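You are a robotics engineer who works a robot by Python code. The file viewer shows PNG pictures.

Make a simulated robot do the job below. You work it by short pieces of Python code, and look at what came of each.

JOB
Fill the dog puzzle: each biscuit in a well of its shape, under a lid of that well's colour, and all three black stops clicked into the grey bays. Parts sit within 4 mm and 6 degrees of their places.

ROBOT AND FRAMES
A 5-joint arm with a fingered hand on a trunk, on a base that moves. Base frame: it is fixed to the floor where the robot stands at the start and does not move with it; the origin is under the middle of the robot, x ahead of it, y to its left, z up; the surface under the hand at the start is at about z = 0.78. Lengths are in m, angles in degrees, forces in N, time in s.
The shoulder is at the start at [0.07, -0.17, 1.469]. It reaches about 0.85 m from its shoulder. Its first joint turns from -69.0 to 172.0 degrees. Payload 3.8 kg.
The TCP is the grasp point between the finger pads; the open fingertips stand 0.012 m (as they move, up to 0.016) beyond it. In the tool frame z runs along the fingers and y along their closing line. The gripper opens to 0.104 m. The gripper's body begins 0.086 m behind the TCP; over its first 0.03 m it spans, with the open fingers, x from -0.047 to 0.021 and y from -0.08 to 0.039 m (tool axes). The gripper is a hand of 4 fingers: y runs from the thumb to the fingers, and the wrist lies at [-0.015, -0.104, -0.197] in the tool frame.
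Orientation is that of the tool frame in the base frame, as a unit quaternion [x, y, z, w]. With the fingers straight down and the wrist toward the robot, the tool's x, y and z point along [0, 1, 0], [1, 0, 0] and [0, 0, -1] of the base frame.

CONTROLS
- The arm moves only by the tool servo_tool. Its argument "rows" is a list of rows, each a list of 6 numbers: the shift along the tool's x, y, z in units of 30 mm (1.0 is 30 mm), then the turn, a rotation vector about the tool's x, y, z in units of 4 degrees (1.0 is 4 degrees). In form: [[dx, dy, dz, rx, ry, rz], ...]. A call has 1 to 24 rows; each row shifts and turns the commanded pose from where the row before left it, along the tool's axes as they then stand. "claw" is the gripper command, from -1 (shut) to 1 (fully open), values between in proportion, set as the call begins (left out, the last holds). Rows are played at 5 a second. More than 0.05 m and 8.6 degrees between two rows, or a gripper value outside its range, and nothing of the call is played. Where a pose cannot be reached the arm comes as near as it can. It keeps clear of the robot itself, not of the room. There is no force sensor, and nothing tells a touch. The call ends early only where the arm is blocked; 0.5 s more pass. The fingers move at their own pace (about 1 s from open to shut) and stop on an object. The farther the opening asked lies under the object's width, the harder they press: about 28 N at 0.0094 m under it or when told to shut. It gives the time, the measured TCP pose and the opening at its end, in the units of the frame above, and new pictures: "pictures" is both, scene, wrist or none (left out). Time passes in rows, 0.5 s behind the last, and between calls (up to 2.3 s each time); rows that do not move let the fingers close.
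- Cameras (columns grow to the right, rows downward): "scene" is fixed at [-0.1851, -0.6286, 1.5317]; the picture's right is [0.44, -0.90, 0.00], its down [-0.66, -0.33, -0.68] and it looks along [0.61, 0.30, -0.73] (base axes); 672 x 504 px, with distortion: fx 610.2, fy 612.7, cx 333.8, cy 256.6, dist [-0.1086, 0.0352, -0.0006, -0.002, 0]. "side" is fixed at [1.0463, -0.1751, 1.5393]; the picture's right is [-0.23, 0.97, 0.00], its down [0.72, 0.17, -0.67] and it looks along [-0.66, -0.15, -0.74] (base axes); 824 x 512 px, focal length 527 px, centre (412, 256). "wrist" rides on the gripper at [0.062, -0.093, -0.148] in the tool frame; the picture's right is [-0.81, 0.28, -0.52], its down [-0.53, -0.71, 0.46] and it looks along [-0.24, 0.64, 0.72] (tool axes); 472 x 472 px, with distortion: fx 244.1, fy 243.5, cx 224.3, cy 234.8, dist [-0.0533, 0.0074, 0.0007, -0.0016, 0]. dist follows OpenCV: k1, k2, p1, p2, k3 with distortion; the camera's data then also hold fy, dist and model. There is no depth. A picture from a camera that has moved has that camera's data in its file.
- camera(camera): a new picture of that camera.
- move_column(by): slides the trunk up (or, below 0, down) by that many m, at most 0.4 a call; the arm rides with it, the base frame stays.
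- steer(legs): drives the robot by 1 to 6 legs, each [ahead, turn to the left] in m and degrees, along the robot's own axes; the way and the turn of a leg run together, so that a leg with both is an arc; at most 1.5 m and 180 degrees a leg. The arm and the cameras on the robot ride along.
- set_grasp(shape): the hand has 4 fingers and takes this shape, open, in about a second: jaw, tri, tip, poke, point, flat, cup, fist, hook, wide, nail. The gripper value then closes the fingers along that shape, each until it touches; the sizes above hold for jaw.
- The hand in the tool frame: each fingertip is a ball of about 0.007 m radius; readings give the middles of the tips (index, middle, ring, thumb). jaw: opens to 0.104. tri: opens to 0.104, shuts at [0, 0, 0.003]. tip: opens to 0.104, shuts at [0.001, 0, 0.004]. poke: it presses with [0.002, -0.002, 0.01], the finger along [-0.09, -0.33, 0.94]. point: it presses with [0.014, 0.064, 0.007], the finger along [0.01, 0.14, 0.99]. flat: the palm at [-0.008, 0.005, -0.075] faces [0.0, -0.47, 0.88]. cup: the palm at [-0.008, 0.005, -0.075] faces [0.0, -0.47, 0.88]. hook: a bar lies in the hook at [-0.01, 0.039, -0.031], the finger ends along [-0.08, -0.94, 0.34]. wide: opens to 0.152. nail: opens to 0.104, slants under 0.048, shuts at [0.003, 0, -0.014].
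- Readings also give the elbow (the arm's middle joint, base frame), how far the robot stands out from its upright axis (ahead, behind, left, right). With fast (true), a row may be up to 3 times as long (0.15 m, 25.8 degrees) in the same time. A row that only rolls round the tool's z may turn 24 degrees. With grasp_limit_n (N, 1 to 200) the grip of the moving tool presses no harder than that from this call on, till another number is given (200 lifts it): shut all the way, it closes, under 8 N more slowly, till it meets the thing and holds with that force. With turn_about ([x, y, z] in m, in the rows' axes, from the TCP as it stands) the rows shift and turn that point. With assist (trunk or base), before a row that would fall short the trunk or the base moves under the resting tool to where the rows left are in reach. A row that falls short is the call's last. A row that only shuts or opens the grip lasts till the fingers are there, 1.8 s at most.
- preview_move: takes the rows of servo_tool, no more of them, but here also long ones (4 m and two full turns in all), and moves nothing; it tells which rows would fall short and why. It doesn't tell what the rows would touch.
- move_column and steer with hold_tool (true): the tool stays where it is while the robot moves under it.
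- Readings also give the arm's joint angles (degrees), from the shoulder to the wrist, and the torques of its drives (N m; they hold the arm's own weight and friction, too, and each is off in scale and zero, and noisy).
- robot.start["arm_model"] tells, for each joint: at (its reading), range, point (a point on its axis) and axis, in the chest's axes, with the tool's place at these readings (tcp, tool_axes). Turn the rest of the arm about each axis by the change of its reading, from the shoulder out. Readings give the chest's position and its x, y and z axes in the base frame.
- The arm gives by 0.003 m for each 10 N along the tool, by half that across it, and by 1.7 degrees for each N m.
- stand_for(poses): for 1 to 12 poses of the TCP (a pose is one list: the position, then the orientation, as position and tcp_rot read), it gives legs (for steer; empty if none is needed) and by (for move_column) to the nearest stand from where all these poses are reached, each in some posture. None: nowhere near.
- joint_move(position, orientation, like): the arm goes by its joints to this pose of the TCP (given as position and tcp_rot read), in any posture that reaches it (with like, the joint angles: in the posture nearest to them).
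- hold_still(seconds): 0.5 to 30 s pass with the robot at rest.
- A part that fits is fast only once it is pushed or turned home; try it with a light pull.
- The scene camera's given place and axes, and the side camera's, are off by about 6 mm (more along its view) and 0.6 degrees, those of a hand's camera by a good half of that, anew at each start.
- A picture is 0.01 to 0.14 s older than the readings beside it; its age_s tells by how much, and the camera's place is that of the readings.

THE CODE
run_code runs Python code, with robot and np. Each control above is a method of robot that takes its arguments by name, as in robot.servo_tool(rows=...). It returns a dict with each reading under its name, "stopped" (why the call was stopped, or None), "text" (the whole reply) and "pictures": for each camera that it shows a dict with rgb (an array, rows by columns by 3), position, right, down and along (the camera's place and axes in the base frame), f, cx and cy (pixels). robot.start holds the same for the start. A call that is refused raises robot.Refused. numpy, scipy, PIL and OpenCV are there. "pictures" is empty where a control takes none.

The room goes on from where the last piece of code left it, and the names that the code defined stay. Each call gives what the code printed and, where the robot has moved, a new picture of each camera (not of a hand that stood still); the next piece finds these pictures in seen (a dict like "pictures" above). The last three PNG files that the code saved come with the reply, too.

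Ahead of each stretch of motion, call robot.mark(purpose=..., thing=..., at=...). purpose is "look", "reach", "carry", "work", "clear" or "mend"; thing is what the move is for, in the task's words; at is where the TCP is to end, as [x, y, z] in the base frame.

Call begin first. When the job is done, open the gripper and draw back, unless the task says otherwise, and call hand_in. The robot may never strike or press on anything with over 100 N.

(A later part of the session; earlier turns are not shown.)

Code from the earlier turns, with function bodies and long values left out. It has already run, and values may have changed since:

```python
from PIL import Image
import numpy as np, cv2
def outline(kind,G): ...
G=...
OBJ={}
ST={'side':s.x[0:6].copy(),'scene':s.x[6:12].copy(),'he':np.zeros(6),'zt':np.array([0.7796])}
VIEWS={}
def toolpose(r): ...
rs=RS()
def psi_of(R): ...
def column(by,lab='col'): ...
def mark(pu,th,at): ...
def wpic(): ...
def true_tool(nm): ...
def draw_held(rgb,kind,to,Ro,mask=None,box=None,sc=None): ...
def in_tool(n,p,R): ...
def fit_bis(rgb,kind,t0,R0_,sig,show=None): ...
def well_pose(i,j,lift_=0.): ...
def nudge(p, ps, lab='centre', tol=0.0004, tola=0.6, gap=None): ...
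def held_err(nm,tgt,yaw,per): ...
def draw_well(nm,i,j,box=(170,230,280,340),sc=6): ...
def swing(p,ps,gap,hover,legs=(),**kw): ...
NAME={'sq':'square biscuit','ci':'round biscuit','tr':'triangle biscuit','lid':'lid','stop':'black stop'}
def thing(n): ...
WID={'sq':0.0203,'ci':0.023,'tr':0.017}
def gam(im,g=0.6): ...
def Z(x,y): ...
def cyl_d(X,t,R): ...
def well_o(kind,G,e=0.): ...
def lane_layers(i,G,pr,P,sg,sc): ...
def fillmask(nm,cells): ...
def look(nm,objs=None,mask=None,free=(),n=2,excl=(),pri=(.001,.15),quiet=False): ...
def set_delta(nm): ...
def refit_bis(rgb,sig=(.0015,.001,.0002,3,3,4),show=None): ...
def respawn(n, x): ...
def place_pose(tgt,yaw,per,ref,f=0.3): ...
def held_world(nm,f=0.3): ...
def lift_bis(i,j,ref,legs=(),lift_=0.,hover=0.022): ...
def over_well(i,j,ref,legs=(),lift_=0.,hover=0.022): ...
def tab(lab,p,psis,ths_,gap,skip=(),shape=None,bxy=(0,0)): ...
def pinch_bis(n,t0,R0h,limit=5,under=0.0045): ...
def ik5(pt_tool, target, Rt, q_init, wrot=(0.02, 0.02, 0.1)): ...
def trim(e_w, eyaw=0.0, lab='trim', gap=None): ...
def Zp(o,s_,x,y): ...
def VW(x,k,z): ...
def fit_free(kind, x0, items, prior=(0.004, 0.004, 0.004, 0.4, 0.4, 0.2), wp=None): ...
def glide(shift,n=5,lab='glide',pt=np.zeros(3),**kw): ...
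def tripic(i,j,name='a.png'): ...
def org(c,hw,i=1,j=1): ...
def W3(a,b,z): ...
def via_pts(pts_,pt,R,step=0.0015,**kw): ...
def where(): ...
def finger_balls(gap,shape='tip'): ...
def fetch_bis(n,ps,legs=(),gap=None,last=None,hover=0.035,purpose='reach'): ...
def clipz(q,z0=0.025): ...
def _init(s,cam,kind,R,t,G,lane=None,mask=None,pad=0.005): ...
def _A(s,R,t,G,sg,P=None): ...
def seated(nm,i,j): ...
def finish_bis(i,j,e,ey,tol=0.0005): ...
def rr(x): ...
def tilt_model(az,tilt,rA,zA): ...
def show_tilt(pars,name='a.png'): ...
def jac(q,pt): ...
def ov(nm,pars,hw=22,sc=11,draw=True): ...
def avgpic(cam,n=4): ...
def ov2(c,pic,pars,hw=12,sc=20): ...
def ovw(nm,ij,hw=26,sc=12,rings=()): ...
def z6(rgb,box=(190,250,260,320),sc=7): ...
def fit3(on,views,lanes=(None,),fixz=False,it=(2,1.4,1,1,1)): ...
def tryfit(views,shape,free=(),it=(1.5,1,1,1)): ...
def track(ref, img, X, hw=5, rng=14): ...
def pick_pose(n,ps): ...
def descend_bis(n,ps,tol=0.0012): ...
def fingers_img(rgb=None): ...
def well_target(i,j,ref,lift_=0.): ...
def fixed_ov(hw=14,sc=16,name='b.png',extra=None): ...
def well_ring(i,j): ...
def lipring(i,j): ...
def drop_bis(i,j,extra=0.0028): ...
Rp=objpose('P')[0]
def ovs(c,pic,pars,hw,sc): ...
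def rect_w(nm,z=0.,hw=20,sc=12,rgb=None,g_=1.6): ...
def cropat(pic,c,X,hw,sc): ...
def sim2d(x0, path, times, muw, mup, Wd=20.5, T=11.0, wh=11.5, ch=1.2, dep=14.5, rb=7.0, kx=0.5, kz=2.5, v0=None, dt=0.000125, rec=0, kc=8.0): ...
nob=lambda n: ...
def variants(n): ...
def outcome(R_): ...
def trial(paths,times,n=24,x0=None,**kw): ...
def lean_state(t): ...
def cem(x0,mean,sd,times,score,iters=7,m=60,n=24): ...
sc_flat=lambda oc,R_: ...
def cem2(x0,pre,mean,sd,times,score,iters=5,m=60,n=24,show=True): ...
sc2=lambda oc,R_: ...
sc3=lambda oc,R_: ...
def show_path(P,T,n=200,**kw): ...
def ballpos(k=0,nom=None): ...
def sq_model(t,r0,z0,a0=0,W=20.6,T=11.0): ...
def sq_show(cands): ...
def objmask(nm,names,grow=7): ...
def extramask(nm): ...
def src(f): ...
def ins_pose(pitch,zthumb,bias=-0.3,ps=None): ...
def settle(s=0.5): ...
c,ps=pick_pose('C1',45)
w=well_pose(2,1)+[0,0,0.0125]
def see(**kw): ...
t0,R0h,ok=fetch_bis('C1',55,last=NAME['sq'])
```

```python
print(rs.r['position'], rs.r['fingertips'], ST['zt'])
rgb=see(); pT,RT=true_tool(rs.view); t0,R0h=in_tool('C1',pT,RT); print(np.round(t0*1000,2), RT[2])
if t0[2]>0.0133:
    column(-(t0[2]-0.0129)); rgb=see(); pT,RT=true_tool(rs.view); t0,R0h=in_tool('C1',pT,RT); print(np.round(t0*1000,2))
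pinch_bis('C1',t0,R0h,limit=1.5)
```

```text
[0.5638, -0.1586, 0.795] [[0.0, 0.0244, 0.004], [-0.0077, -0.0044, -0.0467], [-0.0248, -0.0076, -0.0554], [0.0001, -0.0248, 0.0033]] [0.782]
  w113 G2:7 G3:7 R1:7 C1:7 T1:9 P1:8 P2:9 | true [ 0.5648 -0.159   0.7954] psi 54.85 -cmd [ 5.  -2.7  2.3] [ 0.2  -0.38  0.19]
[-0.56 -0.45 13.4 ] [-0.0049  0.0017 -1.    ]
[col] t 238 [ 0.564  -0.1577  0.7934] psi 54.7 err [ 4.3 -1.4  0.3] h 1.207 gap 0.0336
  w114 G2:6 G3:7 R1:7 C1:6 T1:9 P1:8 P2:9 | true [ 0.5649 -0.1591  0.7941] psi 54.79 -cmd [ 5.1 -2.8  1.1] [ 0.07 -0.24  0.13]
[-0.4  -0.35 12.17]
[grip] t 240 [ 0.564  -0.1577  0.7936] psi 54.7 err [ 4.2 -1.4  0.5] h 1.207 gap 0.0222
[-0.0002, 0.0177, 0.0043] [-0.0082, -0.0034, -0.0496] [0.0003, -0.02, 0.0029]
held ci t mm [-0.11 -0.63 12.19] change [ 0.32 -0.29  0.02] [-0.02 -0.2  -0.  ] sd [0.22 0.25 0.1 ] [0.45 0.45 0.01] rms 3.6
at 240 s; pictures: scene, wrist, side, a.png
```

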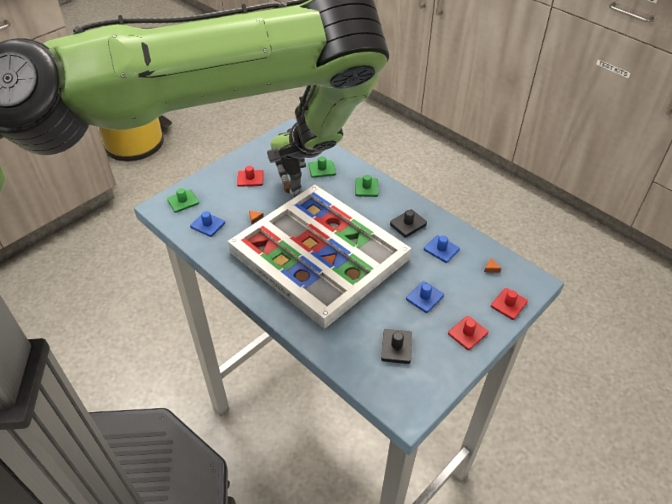

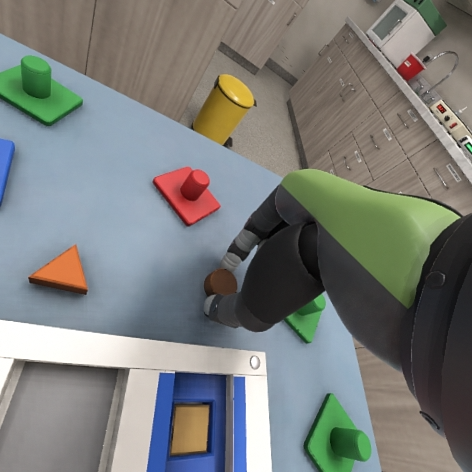

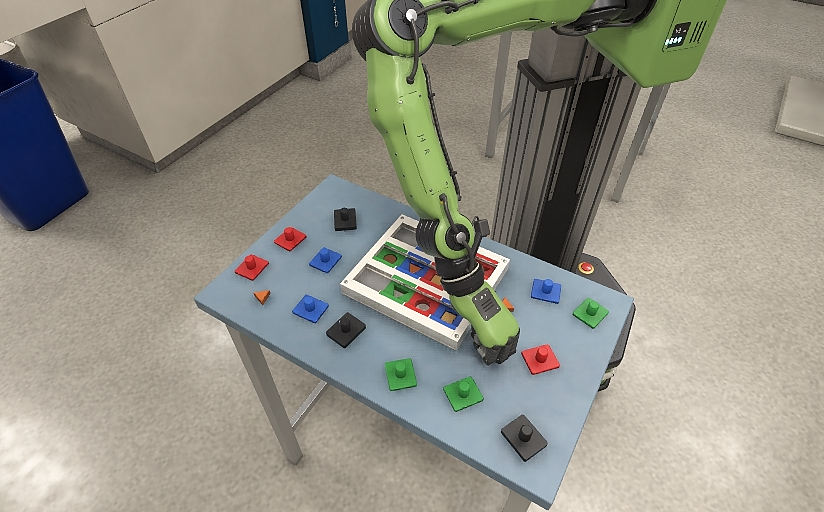

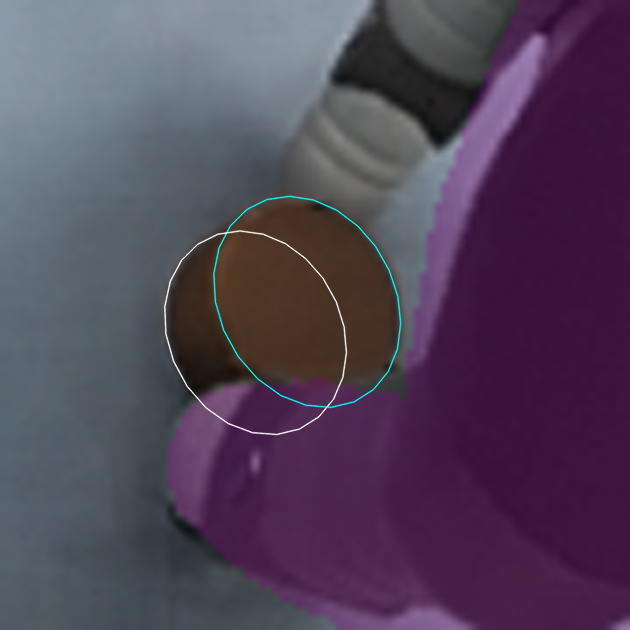

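```python
h=rs.held; pT,RT=true_tool(rs.view); c=pT+RT@h['t']; ST['C1'][:2]=c[:2]; rs.held=None; OBJ['C1']['gone']=False
mark('reach',thing('C1'),pT+[0,0,0.001])
trim(np.array([0,0,-0.001]),gap=WID['ci']+0.006)
rgb=see(); pT,RT=true_tool(rs.view); t0,R0h=in_tool('C1',pT,RT); print(np.round(t0*1000,2), RT[2], rs.r['position'])
t1,R1=fit_bis(rgb,'ci',t0,R0h,(.002,.002,.0001,.3,.3,0.01),'a.png')
```

```text
trim [-0. -0.  1.] -0.0 lean [-0.27  0.93 -0.02]
[trim] t 240 [ 0.5627 -0.1586  0.7948] psi 54.7 err [ 2.9 -2.3  0.8] h 1.207 gap 0.0259
  w115 G2:7 G3:7 R1:7 C1:7 T1:10 P1:8 P2:8 | true [ 0.5644 -0.159   0.7955] psi 54.85 -cmd [ 4.6 -2.7  1.5] [0.3  0.24 0.16]
[-0.88 -0.52 13.57] [ 0.0212  0.0015 -0.9998] [0.5627, -0.1586, 0.7948]
held ci t mm [ 0.12 -0.66 13.59] change [ 1.02 -0.13  0.03] [ 0.08 -0.07 -0.  ] sd [0.22 0.24 0.1 ] [0.29 0.29 0.01] rms 3.7
at 241 s; pictures: scene, wrist, side, a.png
```

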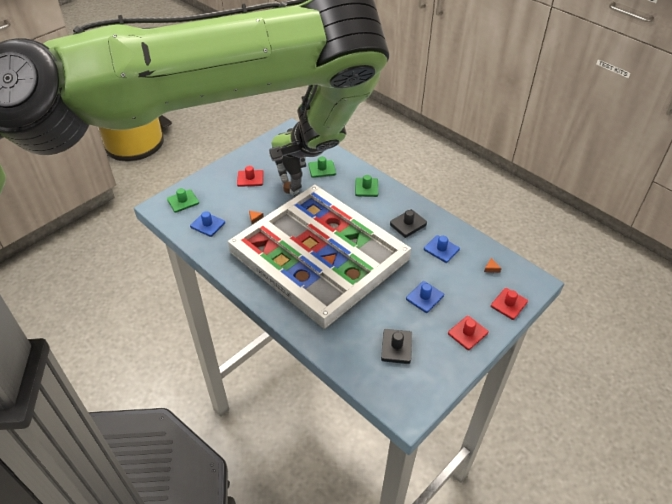

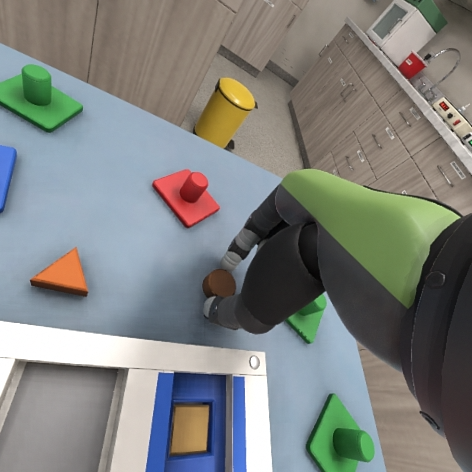

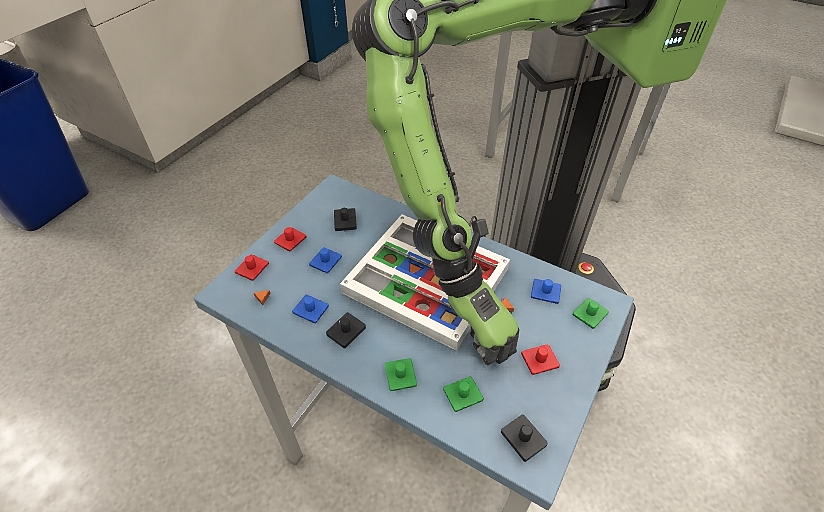

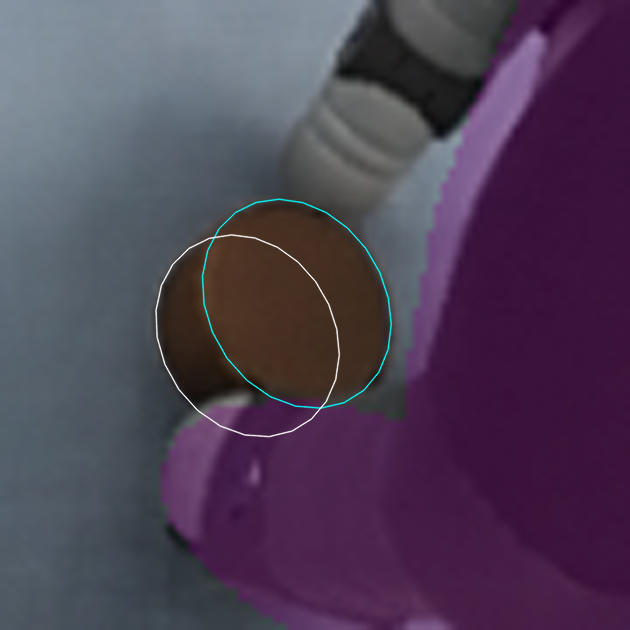

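```python
ST['C1'][:2]=(pT+RT@t1)[:2]
trim(np.array([0,0,0.0004]))
rgb=see(); pT,RT=true_tool(rs.view); t0,R0h=in_tool('C1',pT,RT); print(np.round(t0*1000,2), RT[2], rs.r['position']); fingers_img(rgb)
if 0.0125<t0[2]<0.01345: pinch_bis('C1',t0,R0h,limit=1.5)
```

```text
trim [-0.  -0.  -0.4] -0.0 lean [ 0.11 -0.36  0.01]
[trim] t 241 [ 0.5631 -0.159   0.7944] psi 54.8 err [ 3.3 -2.7  0.7] h 1.207 gap 0.029
  w116 G2:7 G3:7 R1:7 C1:6 T1:10 P1:8 P2:9 | true [ 0.5649 -0.1593  0.7951] psi 54.87 -cmd [ 5.1 -3.   1.5] [0.19 0.19 0.19]
[ 0.81 -0.62 13.18] [ 0.0131 -0.0014 -0.9999] [0.5631, -0.159, 0.7944]
fingers by picture: gap 30.0 mid -0.39 0.84 0.9
[grip] t 242 [ 0.563  -0.159   0.7944] psi 54.9 err [ 3.2 -2.7  0.7] h 1.207 gap 0.0243
[0.0009, 0.018, 0.0037] [-0.0088, -0.0027, -0.049] [-0.0001, -0.0189, 0.0031]
held ci t mm [ 0.66  0.58 13.19] change [-0.14  1.19  0.01] [-0.07 -0.07 -0.  ] sd [0.22 0.25 0.1 ] [0.45 0.45 0.01] rms 3.7
at 242 s; pictures: scene, wrist, side, a.png
```

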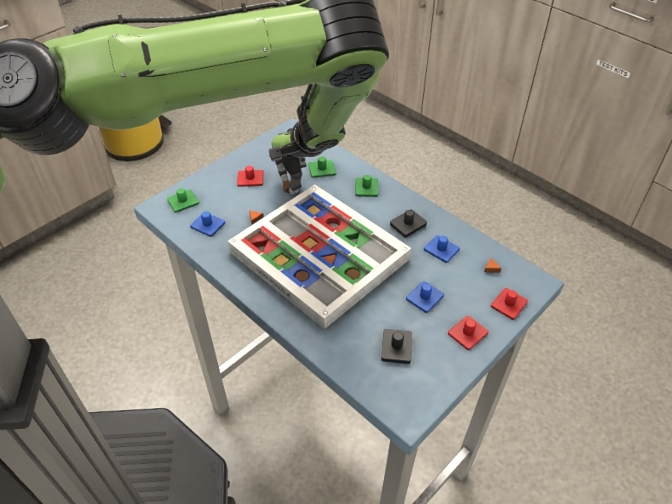

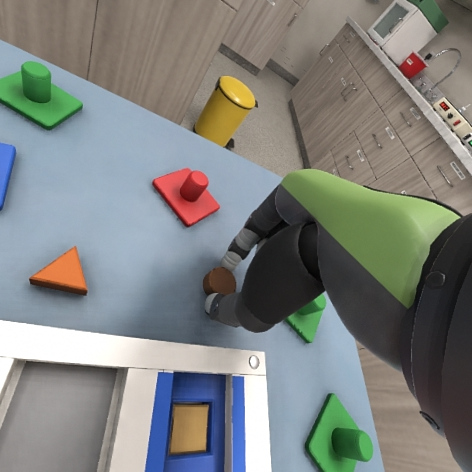

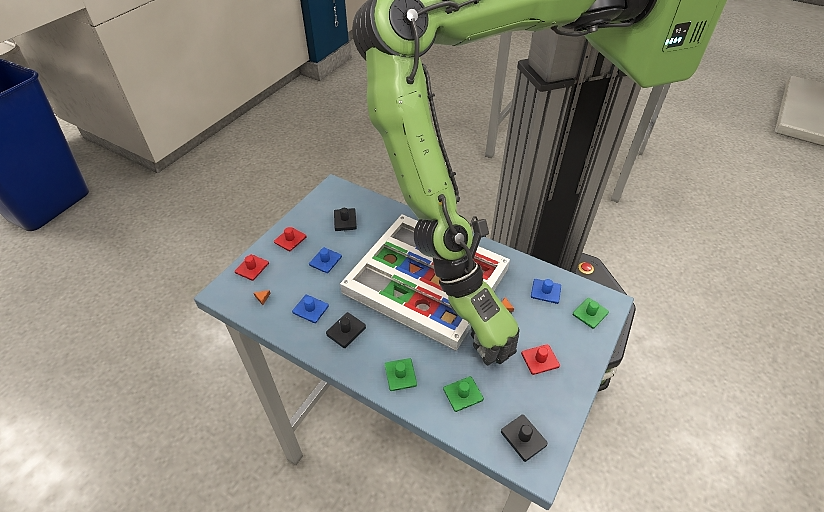

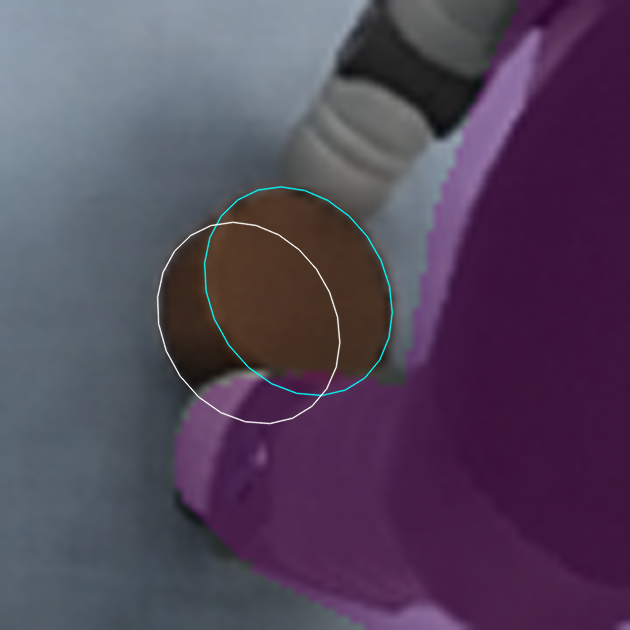

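```python
rgb=wpic()['rgb']; fingers_img(rgb); rs.held['t'],rs.held['R']=fit_bis(rgb,'ci',rs.held['t'],rs.held['R'],(.002,.002,.0001,.3,.3,0.01))
BIAS=-0.0002
print(lift_bis(2,1,62)); print(rs.r['finger_gap'],rs.r['fingertips'])
```

```text
fingers by picture: gap 23.3 mid 0.09 0.91 0.91
held ci t mm [ 0.65  0.64 13.21] change [-0.01  0.06  0.02] [-0.02 -0.03 -0.  ] sd [0.22 0.25 0.1 ] [0.29 0.29 0.01] rms 3.9
tips over floor mm 1.1
[col] t 244 [ 0.5641 -0.159   0.9111] psi 54.8 err [ 4.4 -2.7  0.4] h 1.324 gap 0.0216
held ci t mm [ 0.89  0.12 13.24] change [-0.22 -0.03  0.06] [3.08 2.87 0.  ] sd [0.22 0.27 0.2 ] [1.21 1.03 0.01] rms 5.1
True
0.0216 [[0.0009, 0.018, 0.0037], [-0.0089, -0.0029, -0.0501], [-0.0253, -0.0079, -0.0569], [-0.0001, -0.0189, 0.0031]]
at 244 s; pictures: scene, wrist, side, a.png
```

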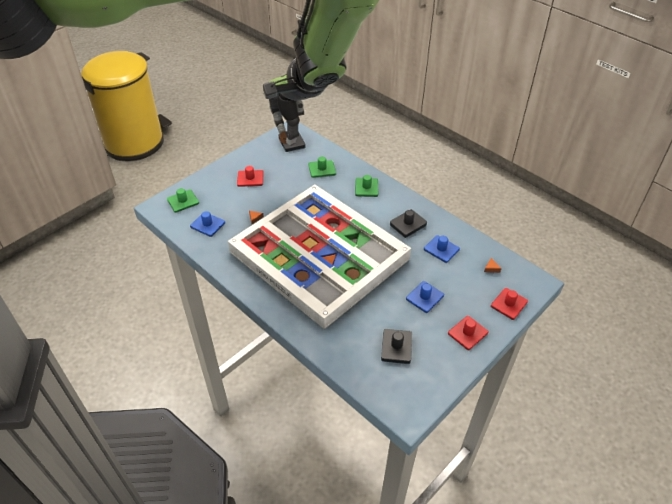

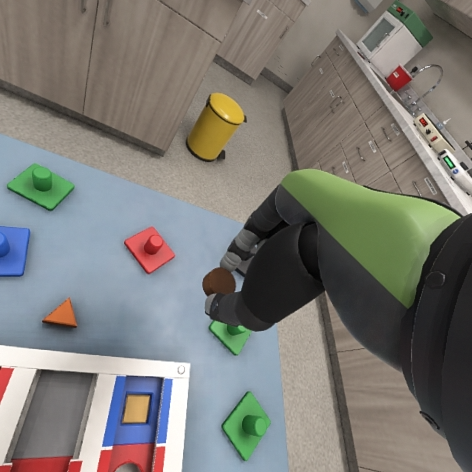

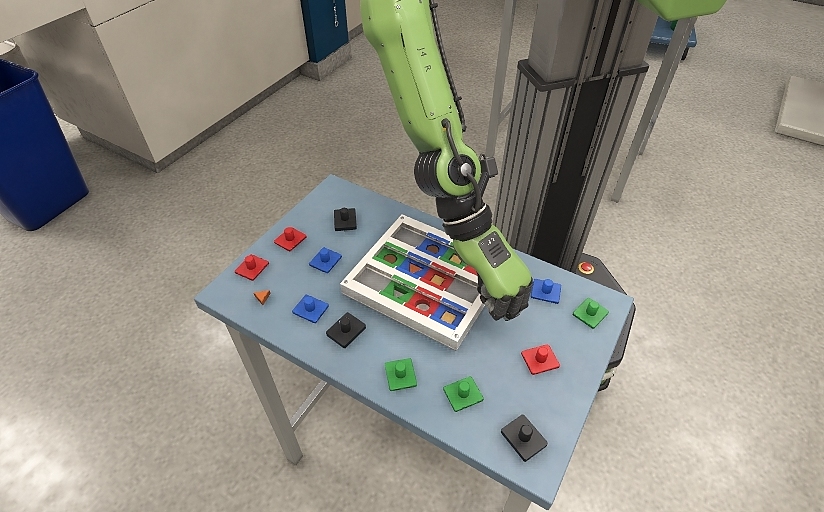

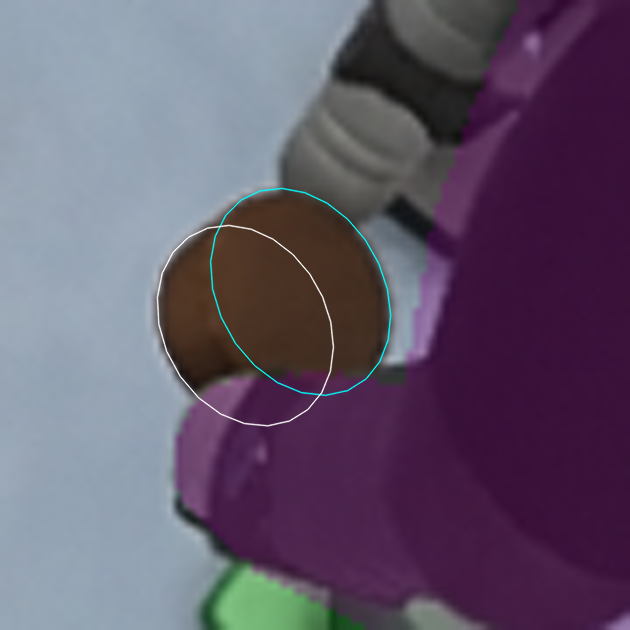

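```python
rs.held['t']=np.array([0.00075,0.00045,0.01322]); rs.held['R']=R0h
p,ps,tgt,yP,per=well_target(2,1,62); mark('carry',NAME['ci'],p); swing(p,ps,None,0.022)
rgb=see(); held_err(rs.view,tgt,yP,per)
p[2]=tgt[2]+0.0130
by=nudge(p,ps,tol=0.0006,tola=1.5); print(by)
rgb=see(); held_err(rs.view,tgt,yP,per); refit_bis(rgb)
b=(175,235,275,335)
Image.fromarray(gam(np.hstack([draw_held(rgb,rs.held['kind'],rs.held['t'],rs.held['R'],box=b,sc=6),draw_well(rs.view,2,1,box=b,sc=6)]),0.75)).save('a.png')
```

```text
[swing] t 246 [ 0.5041 -0.2841  0.8449] psi 62.0 err [ 4.7 -2.4  2.1] h 1.324 gap 0.0216
  w117 K2:7 G3:8 R1:6 B1:6 P0:7 P1:7 P2:8 | true [ 0.5035 -0.2847  0.8438] psi 61.85 -cmd [ 4.1 -3.   1. ] [ 0.13 -0.05 -0.15]
held - target (across, along, up) mm [ 0.09  0.05 31.29] yaw 20.96 tilt 0.8
correction mm [-0.09  0.01] deg 0.15
-0.031512772989458204
  w118 K2:7 G3:8 R1:6 B1:6 P0:7 P1:7 P2:8 | true [ 0.5035 -0.2847  0.8439] psi 61.85 -cmd [ 4.1 -3.   1. ] [ 0.13 -0.06 -0.15]
held - target (across, along, up) mm [ 0.08  0.04 31.3 ] yaw 20.96 tilt 0.8
held ci t mm [ 2.05  0.4  13.08] change [ 0.31 -0.05 -0.01] [-0.04  6.16 -0.  ] sd [0.27 0.32 0.2 ] [1.83 1.62 0.01] rms 9.9
at 246 s; pictures: scene, wrist, side, a.png
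```

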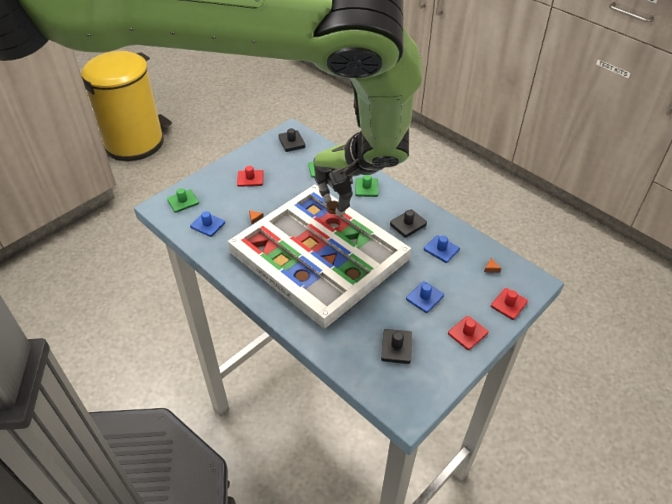

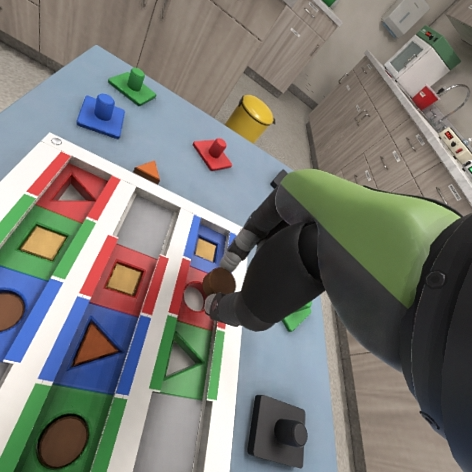

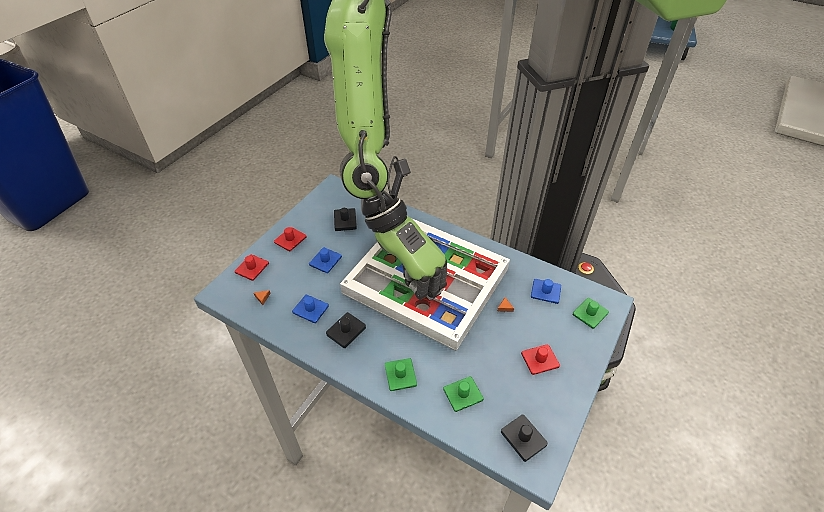

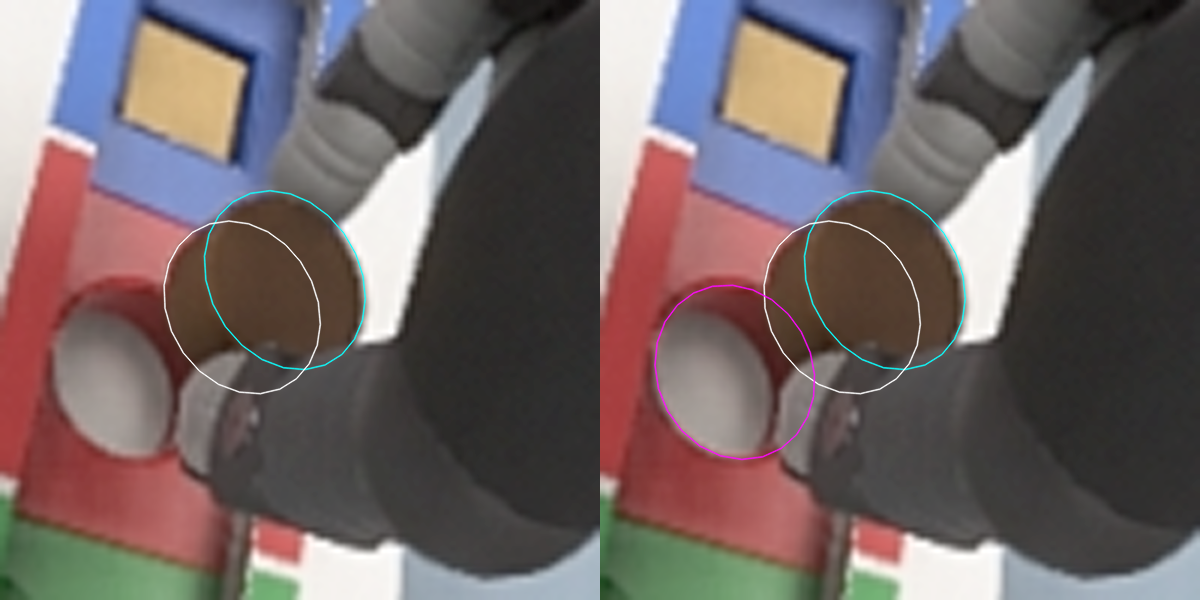

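```python
column(-0.0319)
rgb=see(); held_err(rs.view,well_pose(2,1),yP,per); pT,RT=true_tool(rs.view); print('tcp over floor',(pT[2]-tgt[2])*1000, rs.r['position'])
Image.fromarray(gam(np.hstack([draw_held(rgb,rs.held['kind'],rs.held['t'],rs.held['R'],box=b,sc=6),draw_well(rs.view,2,1,box=b,sc=6)]),0.75)).save('a.png')
```

```text
[col] t 247 [ 0.5049 -0.2835  0.8117] psi 62.0 err [ 5.5 -1.8  0.9] h 1.292 gap 0.0216
  w119 K2:6 G3:8 R1:6 B1:6 P0:7 P1:7 P2:8 | true [ 0.5044 -0.2845  0.8125] psi 61.84 -cmd [ 5.  -2.8  1.6] [ 0.1  -0.04 -0.16]
held - target (across, along, up) mm [ 0.89  0.3  -0.09] yaw 20.96 tilt 0.8
tcp over floor 13.131388055292014 [0.5048, -0.2836, 0.8115]
at 248 s; pictures: scene, wrist, side, a.png
```

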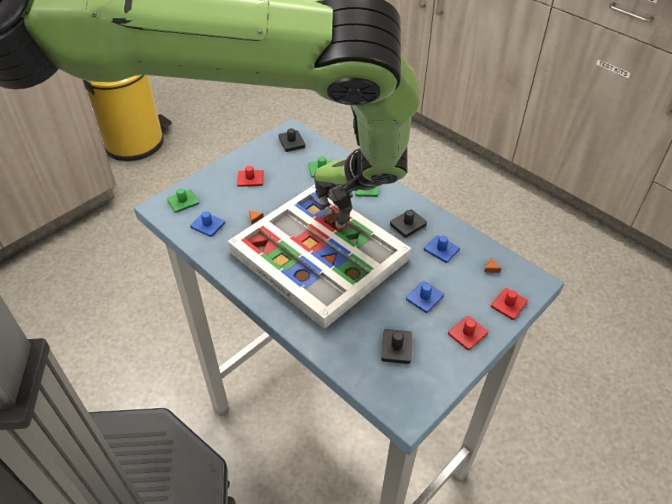

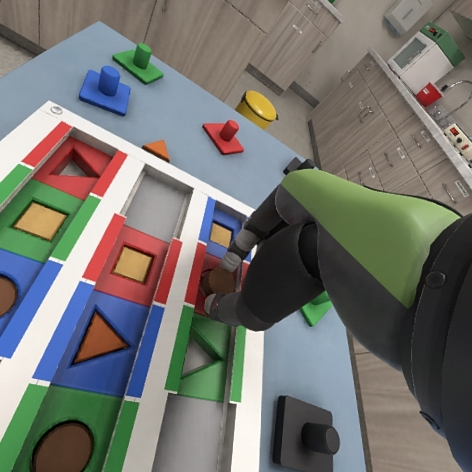

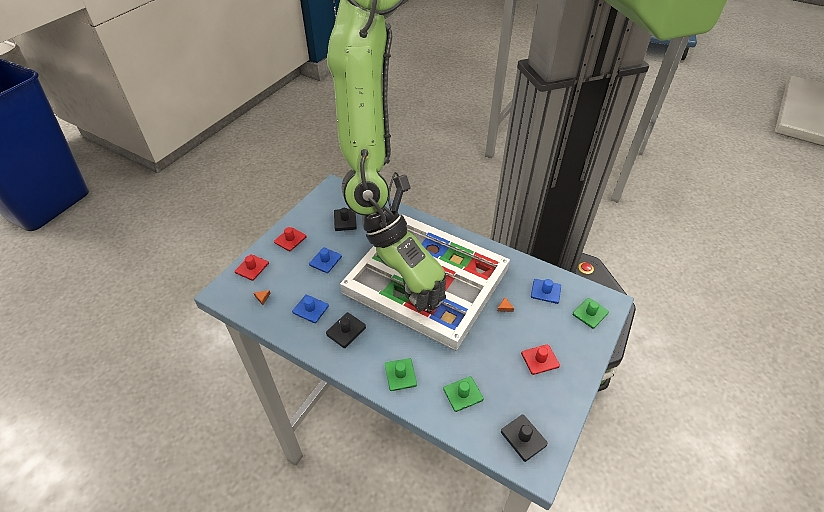

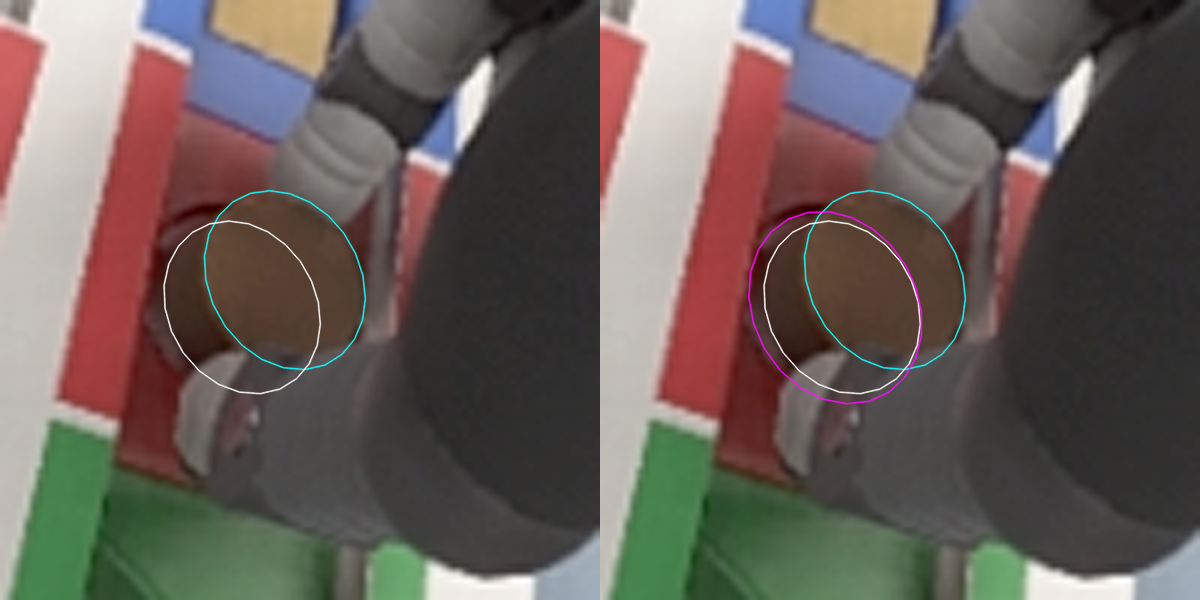

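```python
trim(Rp@np.array([0.0009,0.0005,0.0007]))
rgb=see(); held_err(rs.view,well_pose(2,1),yP,per); pT,RT=true_tool(rs.view); print('tcp over floor',(pT[2]-tgt[2])*1000, rs.r['position'],rs.r['fingertips'])
Image.fromarray(gam(np.hstack([draw_held(rgb,rs.held['kind'],rs.held['t'],rs.held['R'],box=b,sc=6),draw_well(rs.view,2,1,box=b,sc=6)]),0.75)).save('a.png')
```

```text
trim [-1.01 -0.2  -0.7 ] -0.0 lean [ 0.   -0.03  0.  ]
[trim] t 248 [ 0.5034 -0.2837  0.8104] psi 62.5 err [ 5.  -1.8  0.3] h 1.292 gap 0.0216
  w120 K2:6 G3:8 R1:6 B1:6 P0:7 P1:7 P2:8 | true [ 0.5029 -0.2842  0.8113] psi 62.07 -cmd [ 4.5 -2.3  1.2] [0.14 0.   0.07]
held - target (across, along, up) mm [-0.67  0.1  -1.23] yaw 21.19 tilt 0.7
tcp over floor 11.991761393643996 [0.5034, -0.2837, 0.8104] [[0.0009, 0.018, 0.0037], [-0.0089, -0.0029, -0.0501], [-0.0253, -0.0079, -0.0569], [-0.0001, -0.0189, 0.0031]]
at 248 s; pictures: scene, wrist, side, a.png
```

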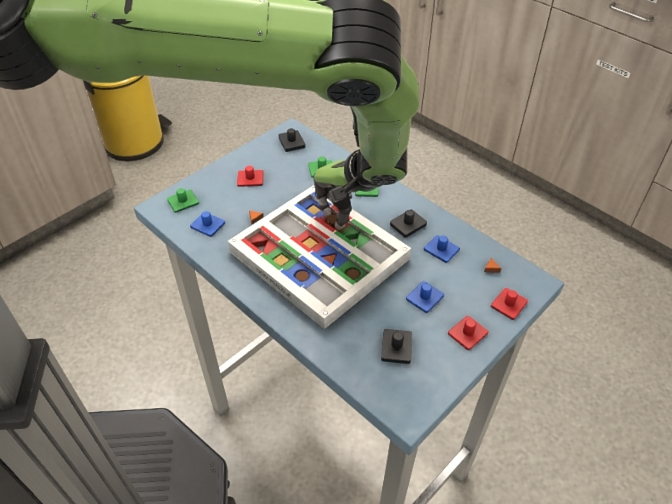

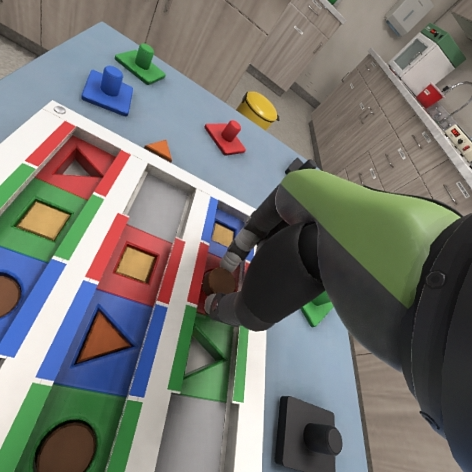

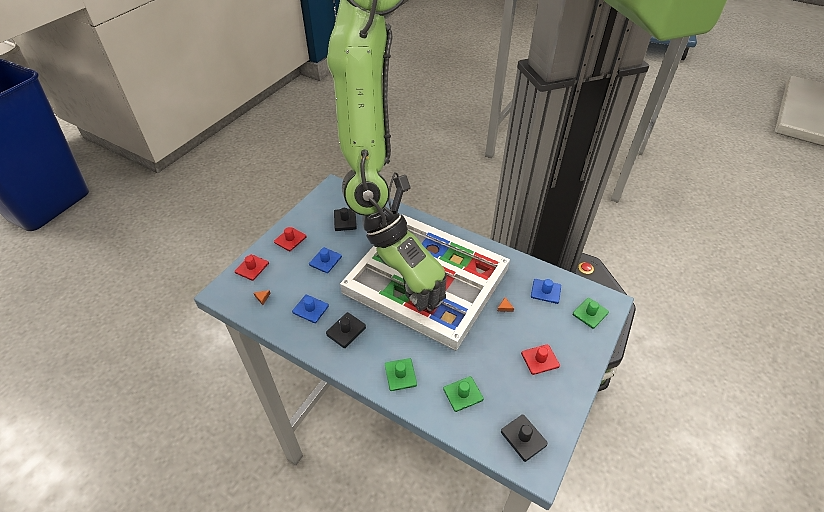

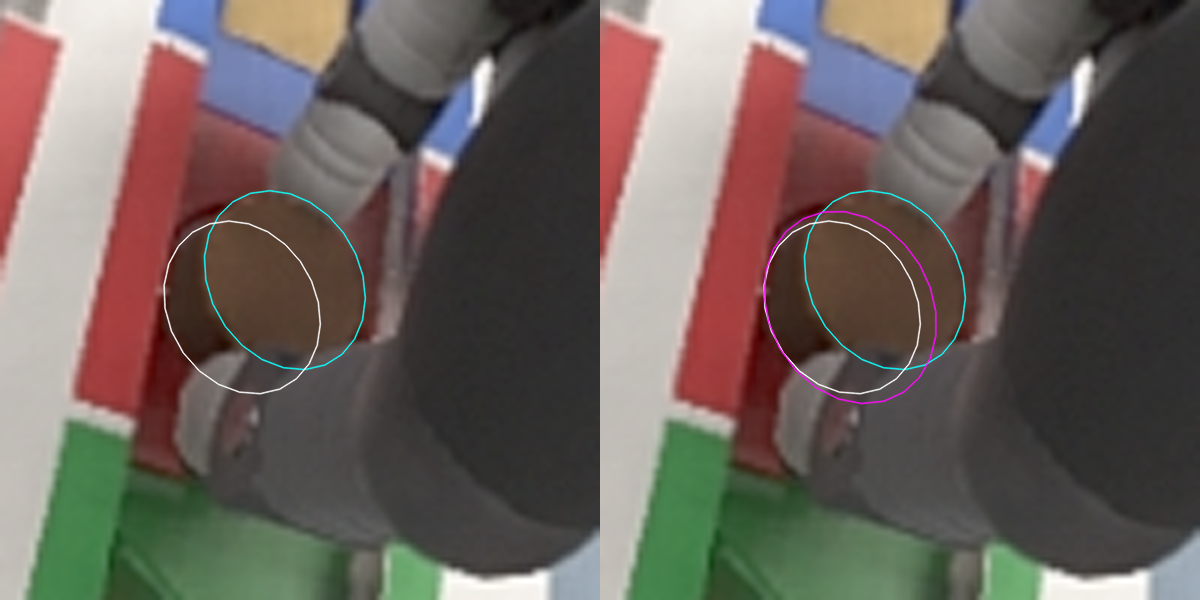

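```python
drop_bis(2,1,extra=0.006)
```

```text
[grip] t 249 [ 0.5035 -0.2838  0.8105] psi 62.3 err [ 5.1 -1.9  0.4] h 1.292 gap 0.027
[0.0007, 0.0212, 0.0037] [-0.0091, -0.0034, -0.0475] [0.0, -0.0219, 0.0024]
  w121 K2:6 G3:8 R1:7 B1:7 P0:7 P1:7 P2:8 | true [ 0.5032 -0.2843  0.8112] psi 62.34 -cmd [ 4.8 -2.4  1.1] [ 0.15 -0.02  0.34]
fingers by picture: gap 28.3 mid -0.31 0.71 0.94
at 249 s; pictures: scene, wrist, side, a.png
```

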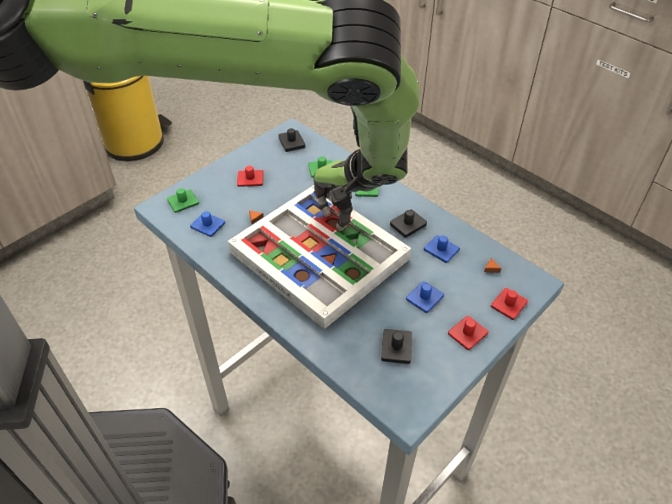

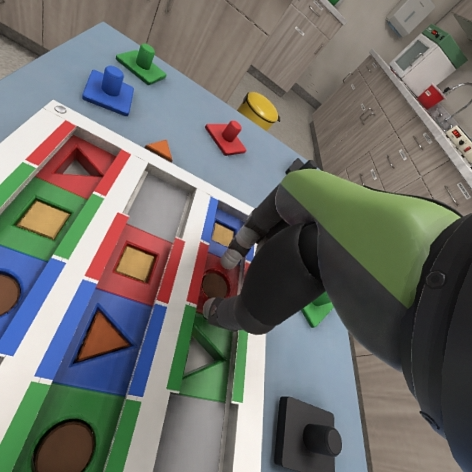

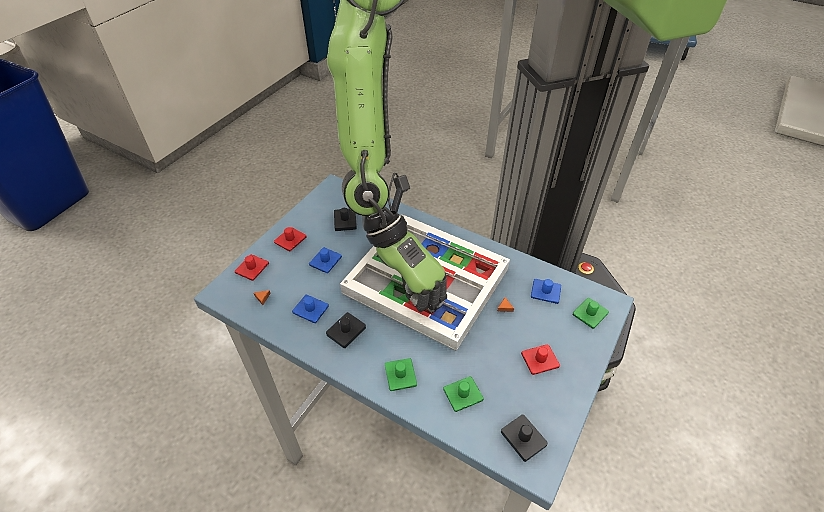

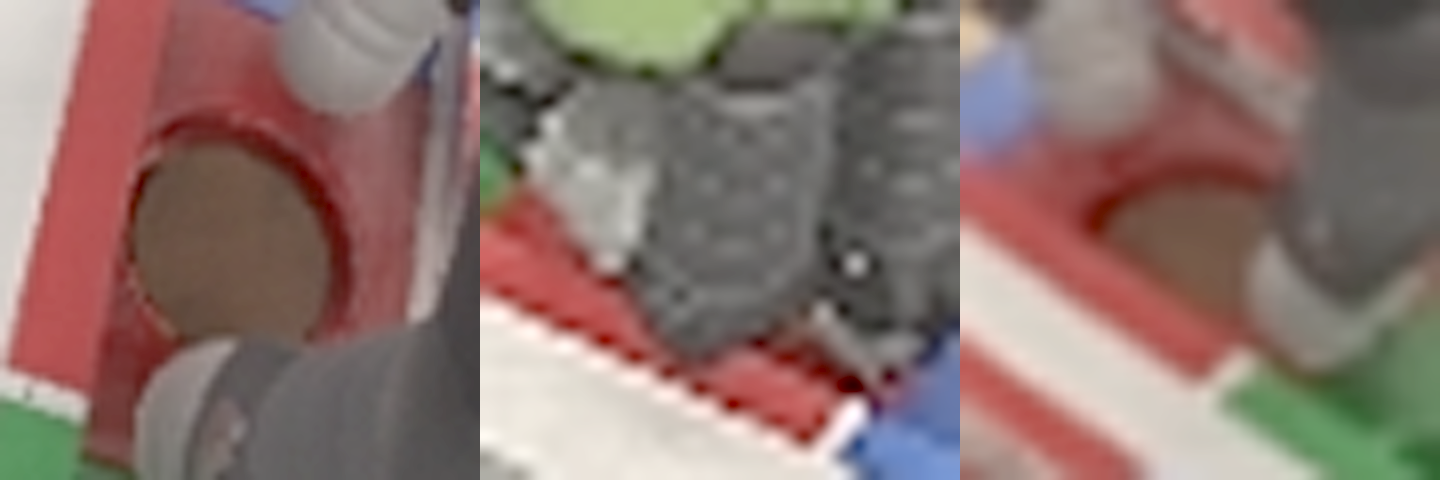

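```python
wp=well_pose(2,1)
Image.fromarray(np.hstack([rect_w(rs.view,z=-3.55,hw=20,sc=14),rect_w(rs.view,z=0,hw=20,sc=14)])).save('a.png')
for k,(lab,q,r) in enumerate(rs.log):
    if r['shape']=='tri': print(k,lab,'t %.1f'%r['t'],np.round(r['position'],4),'psi %.1f'%psi_of(toolpose(r)[1]),r['finger_gap'],np.round(np.array(r['fingertips'])[[0,1,3]]*1000,1).tolist())
print(outline('tr',G))
for n in ('T1','T2'): print(n,ST[n],np.degrees(ST[n][2]), Rp.T@(np.r_[ST[n][:2],0]-np.r_[ST['P'][:2],0]))
print([k for k in VIEWS if VIEWS[k]['typ']=='wrist'][-5:])
```

```text
37 shape t 55.5 [ 0.3078 -0.5547  0.8198] psi -20.0 0.0939 [[8.2, 55.3, 4.0], [-8.8, 50.7, 3.5], [-0.1, -58.8, 1.8]]
38 swing t 59.4 [ 0.2921 -0.5702  0.9109] psi 60.2 0.0332 [[9.1, 22.9, 3.9], [-8.1, 23.5, 3.5], [-0.4, -24.1, 3.0]]
39 col t 61.0 [ 0.2916 -0.5712  0.8229] psi 60.1 0.0332 [[9.1, 22.9, 3.9], [-8.1, 23.5, 3.5], [-0.4, -24.1, 3.0]]
40 col t 62.0 [ 0.2916 -0.5698  0.792 ] psi 60.1 0.0332 [[9.1, 22.9, 3.9], [-8.1, 23.5, 3.5], [-0.4, -24.1, 3.0]]
41 grip t 63.3 [ 0.2913 -0.5698  0.7923] psi 60.1 0.0145 [[8.8, 14.8, 4.6], [-9.2, 13.9, 4.0], [0.4, -14.7, 3.0]]
42 col t 64.4 [ 0.2916 -0.57    0.8217] psi 60.1 0.0138 [[9.2, 14.0, 3.5], [-9.1, 12.2, 3.7], [0.0, -12.4, 3.6]]
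43 swing t 67.2 [ 0.4244 -0.3166  0.932 ] psi 100.6 0.0138 [[9.1, 12.5, 3.8], [-9.1, 12.2, 3.7], [0.0, -12.4, 3.6]]
44 col t 68.8 [ 0.4239 -0.3167  0.8413] psi 100.4 0.0138 [[9.1, 12.5, 3.8], [-9.1, 12.2, 3.7], [0.0, -12.4, 3.6]]
45 col t 69.7 [ 0.4247 -0.3157  0.8186] psi 100.4 0.0141 [[9.2, 11.5, 3.5], [-9.1, 12.2, 3.7], [0.0, -12.4, 3.6]]
46 trim t 70.2 [ 0.4245 -0.3174  0.8206] psi 100.9 0.0141 [[9.1, 12.1, 2.7], [-9.1, 12.2, 3.7], [1.0, -13.0, 1.8]]
47 grip t 71.2 [ 0.4235 -0.3187  0.8185] psi 100.9 0.0179 [[9.2, 13.5, 2.8], [-7.9, 16.1, 4.4], [0.3, -17.1, 3.1]]
48 col t 72.1 [ 0.4253 -0.3173  0.8312] psi 100.9 0.0209 [[9.3, 16.9, 4.0], [-8.8, 18.1, 4.5], [0.3, -17.9, 2.6]]
49 centre t 73.0 [ 0.4311 -0.3199  0.8383] psi 101.0 0.0015 [[8.9, 9.5, 4.4], [-8.0, 6.4, 4.6], [1.3, -10.1, 3.4]]
50 col t 74.0 [ 0.4309 -0.318   0.817 ] psi 101.1 0.0001 [[9.0, 1.8, 2.6], [-8.7, 2.3, 3.7], [0.2, -4.0, 3.3]]
51 glide t 76.4 [ 0.4247 -0.3187  0.8143] psi 101.1 0.0001 [[7.7, 2.8, 4.2], [-8.7, 2.3, 3.7], [0.2, -4.0, 3.3]]
52 col t 77.4 [ 0.4257 -0.3178  0.8411] psi 101.0 0.0001 [[9.3, 2.8, 3.8], [-8.7, 2.3, 3.7], [0.2, -4.0, 3.3]]
53 centre t 78.0 [ 0.4337 -0.3176  0.8473] psi 101.1 0.0001 [[9.3, 2.8, 3.8], [-8.7, 2.3, 3.7], [0.2, -4.0, 3.3]]
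54 col t 79.0 [ 0.4332 -0.3167  0.8172] psi 101.1 0.0001 [[8.2, 1.9, 2.4], [-8.7, 2.3, 3.7], [0.2, -4.0, 3.3]]
55 path t 82.1 [ 0.4254 -0.3131  0.8177] psi 101.1 0.0001 [[8.3, 3.5, 3.6], [-8.7, 2.3, 3.7], [0.2, -4.0, 3.3]]
56 col t 82.9 [ 0.4263 -0.3148  0.8226] psi 101.0 0.0001 [[8.3, 3.5, 3.6], [-8.7, 2.3, 3.7], [0.2, -4.0, 3.3]]
57  t 83.9 [ 0.4389 -0.3259  0.8261] psi 101.0 0.0109 [[8.9, 12.7, 3.3], [-8.8, 13.0, 3.6], [-0.4, -14.4, 2.9]]
58 col t 84.8 [ 0.4405 -0.325   0.8199] psi 101.0 0.0123 [[8.9, 12.7, 3.3], [-8.8, 13.0, 3.6], [2.1, -13.9, 3.3]]
59 path t 86.0 [ 0.4372 -0.3244  0.8194] psi 101.0 0.0142 [[7.8, 10.9, 2.4], [-9.6, 10.9, 3.4], [0.1, -12.6, 2.1]]
60 col t 87.0 [ 0.4341 -0.3242  0.8369] psi 101.0 0.0113 [[9.1, 12.7, 3.9], [-9.6, 12.8, 3.4], [0.3, -13.9, 3.7]]
(array([[ 0.0157, -0.0002],
       [ 0.0157,  0.0002],
       [-0.0076,  0.0137],
       [-0.008 ,  0.0134],
       [-0.008 , -0.0134],
       [-0.0076, -0.0137]]), 0.01101548154297532)
T1 [ 0.465  -0.1434 -0.8495] -48.67377681994871 [-0.0174  0.1497  0.    ]
T2 [ 0.5419 -0.5674  0.4415] 25.293731061259024 [ 0.1859 -0.2302  0.    ]
['w117', 'w118', 'w119', 'w120', 'w121']
at 249 s; pictures: a.png
```

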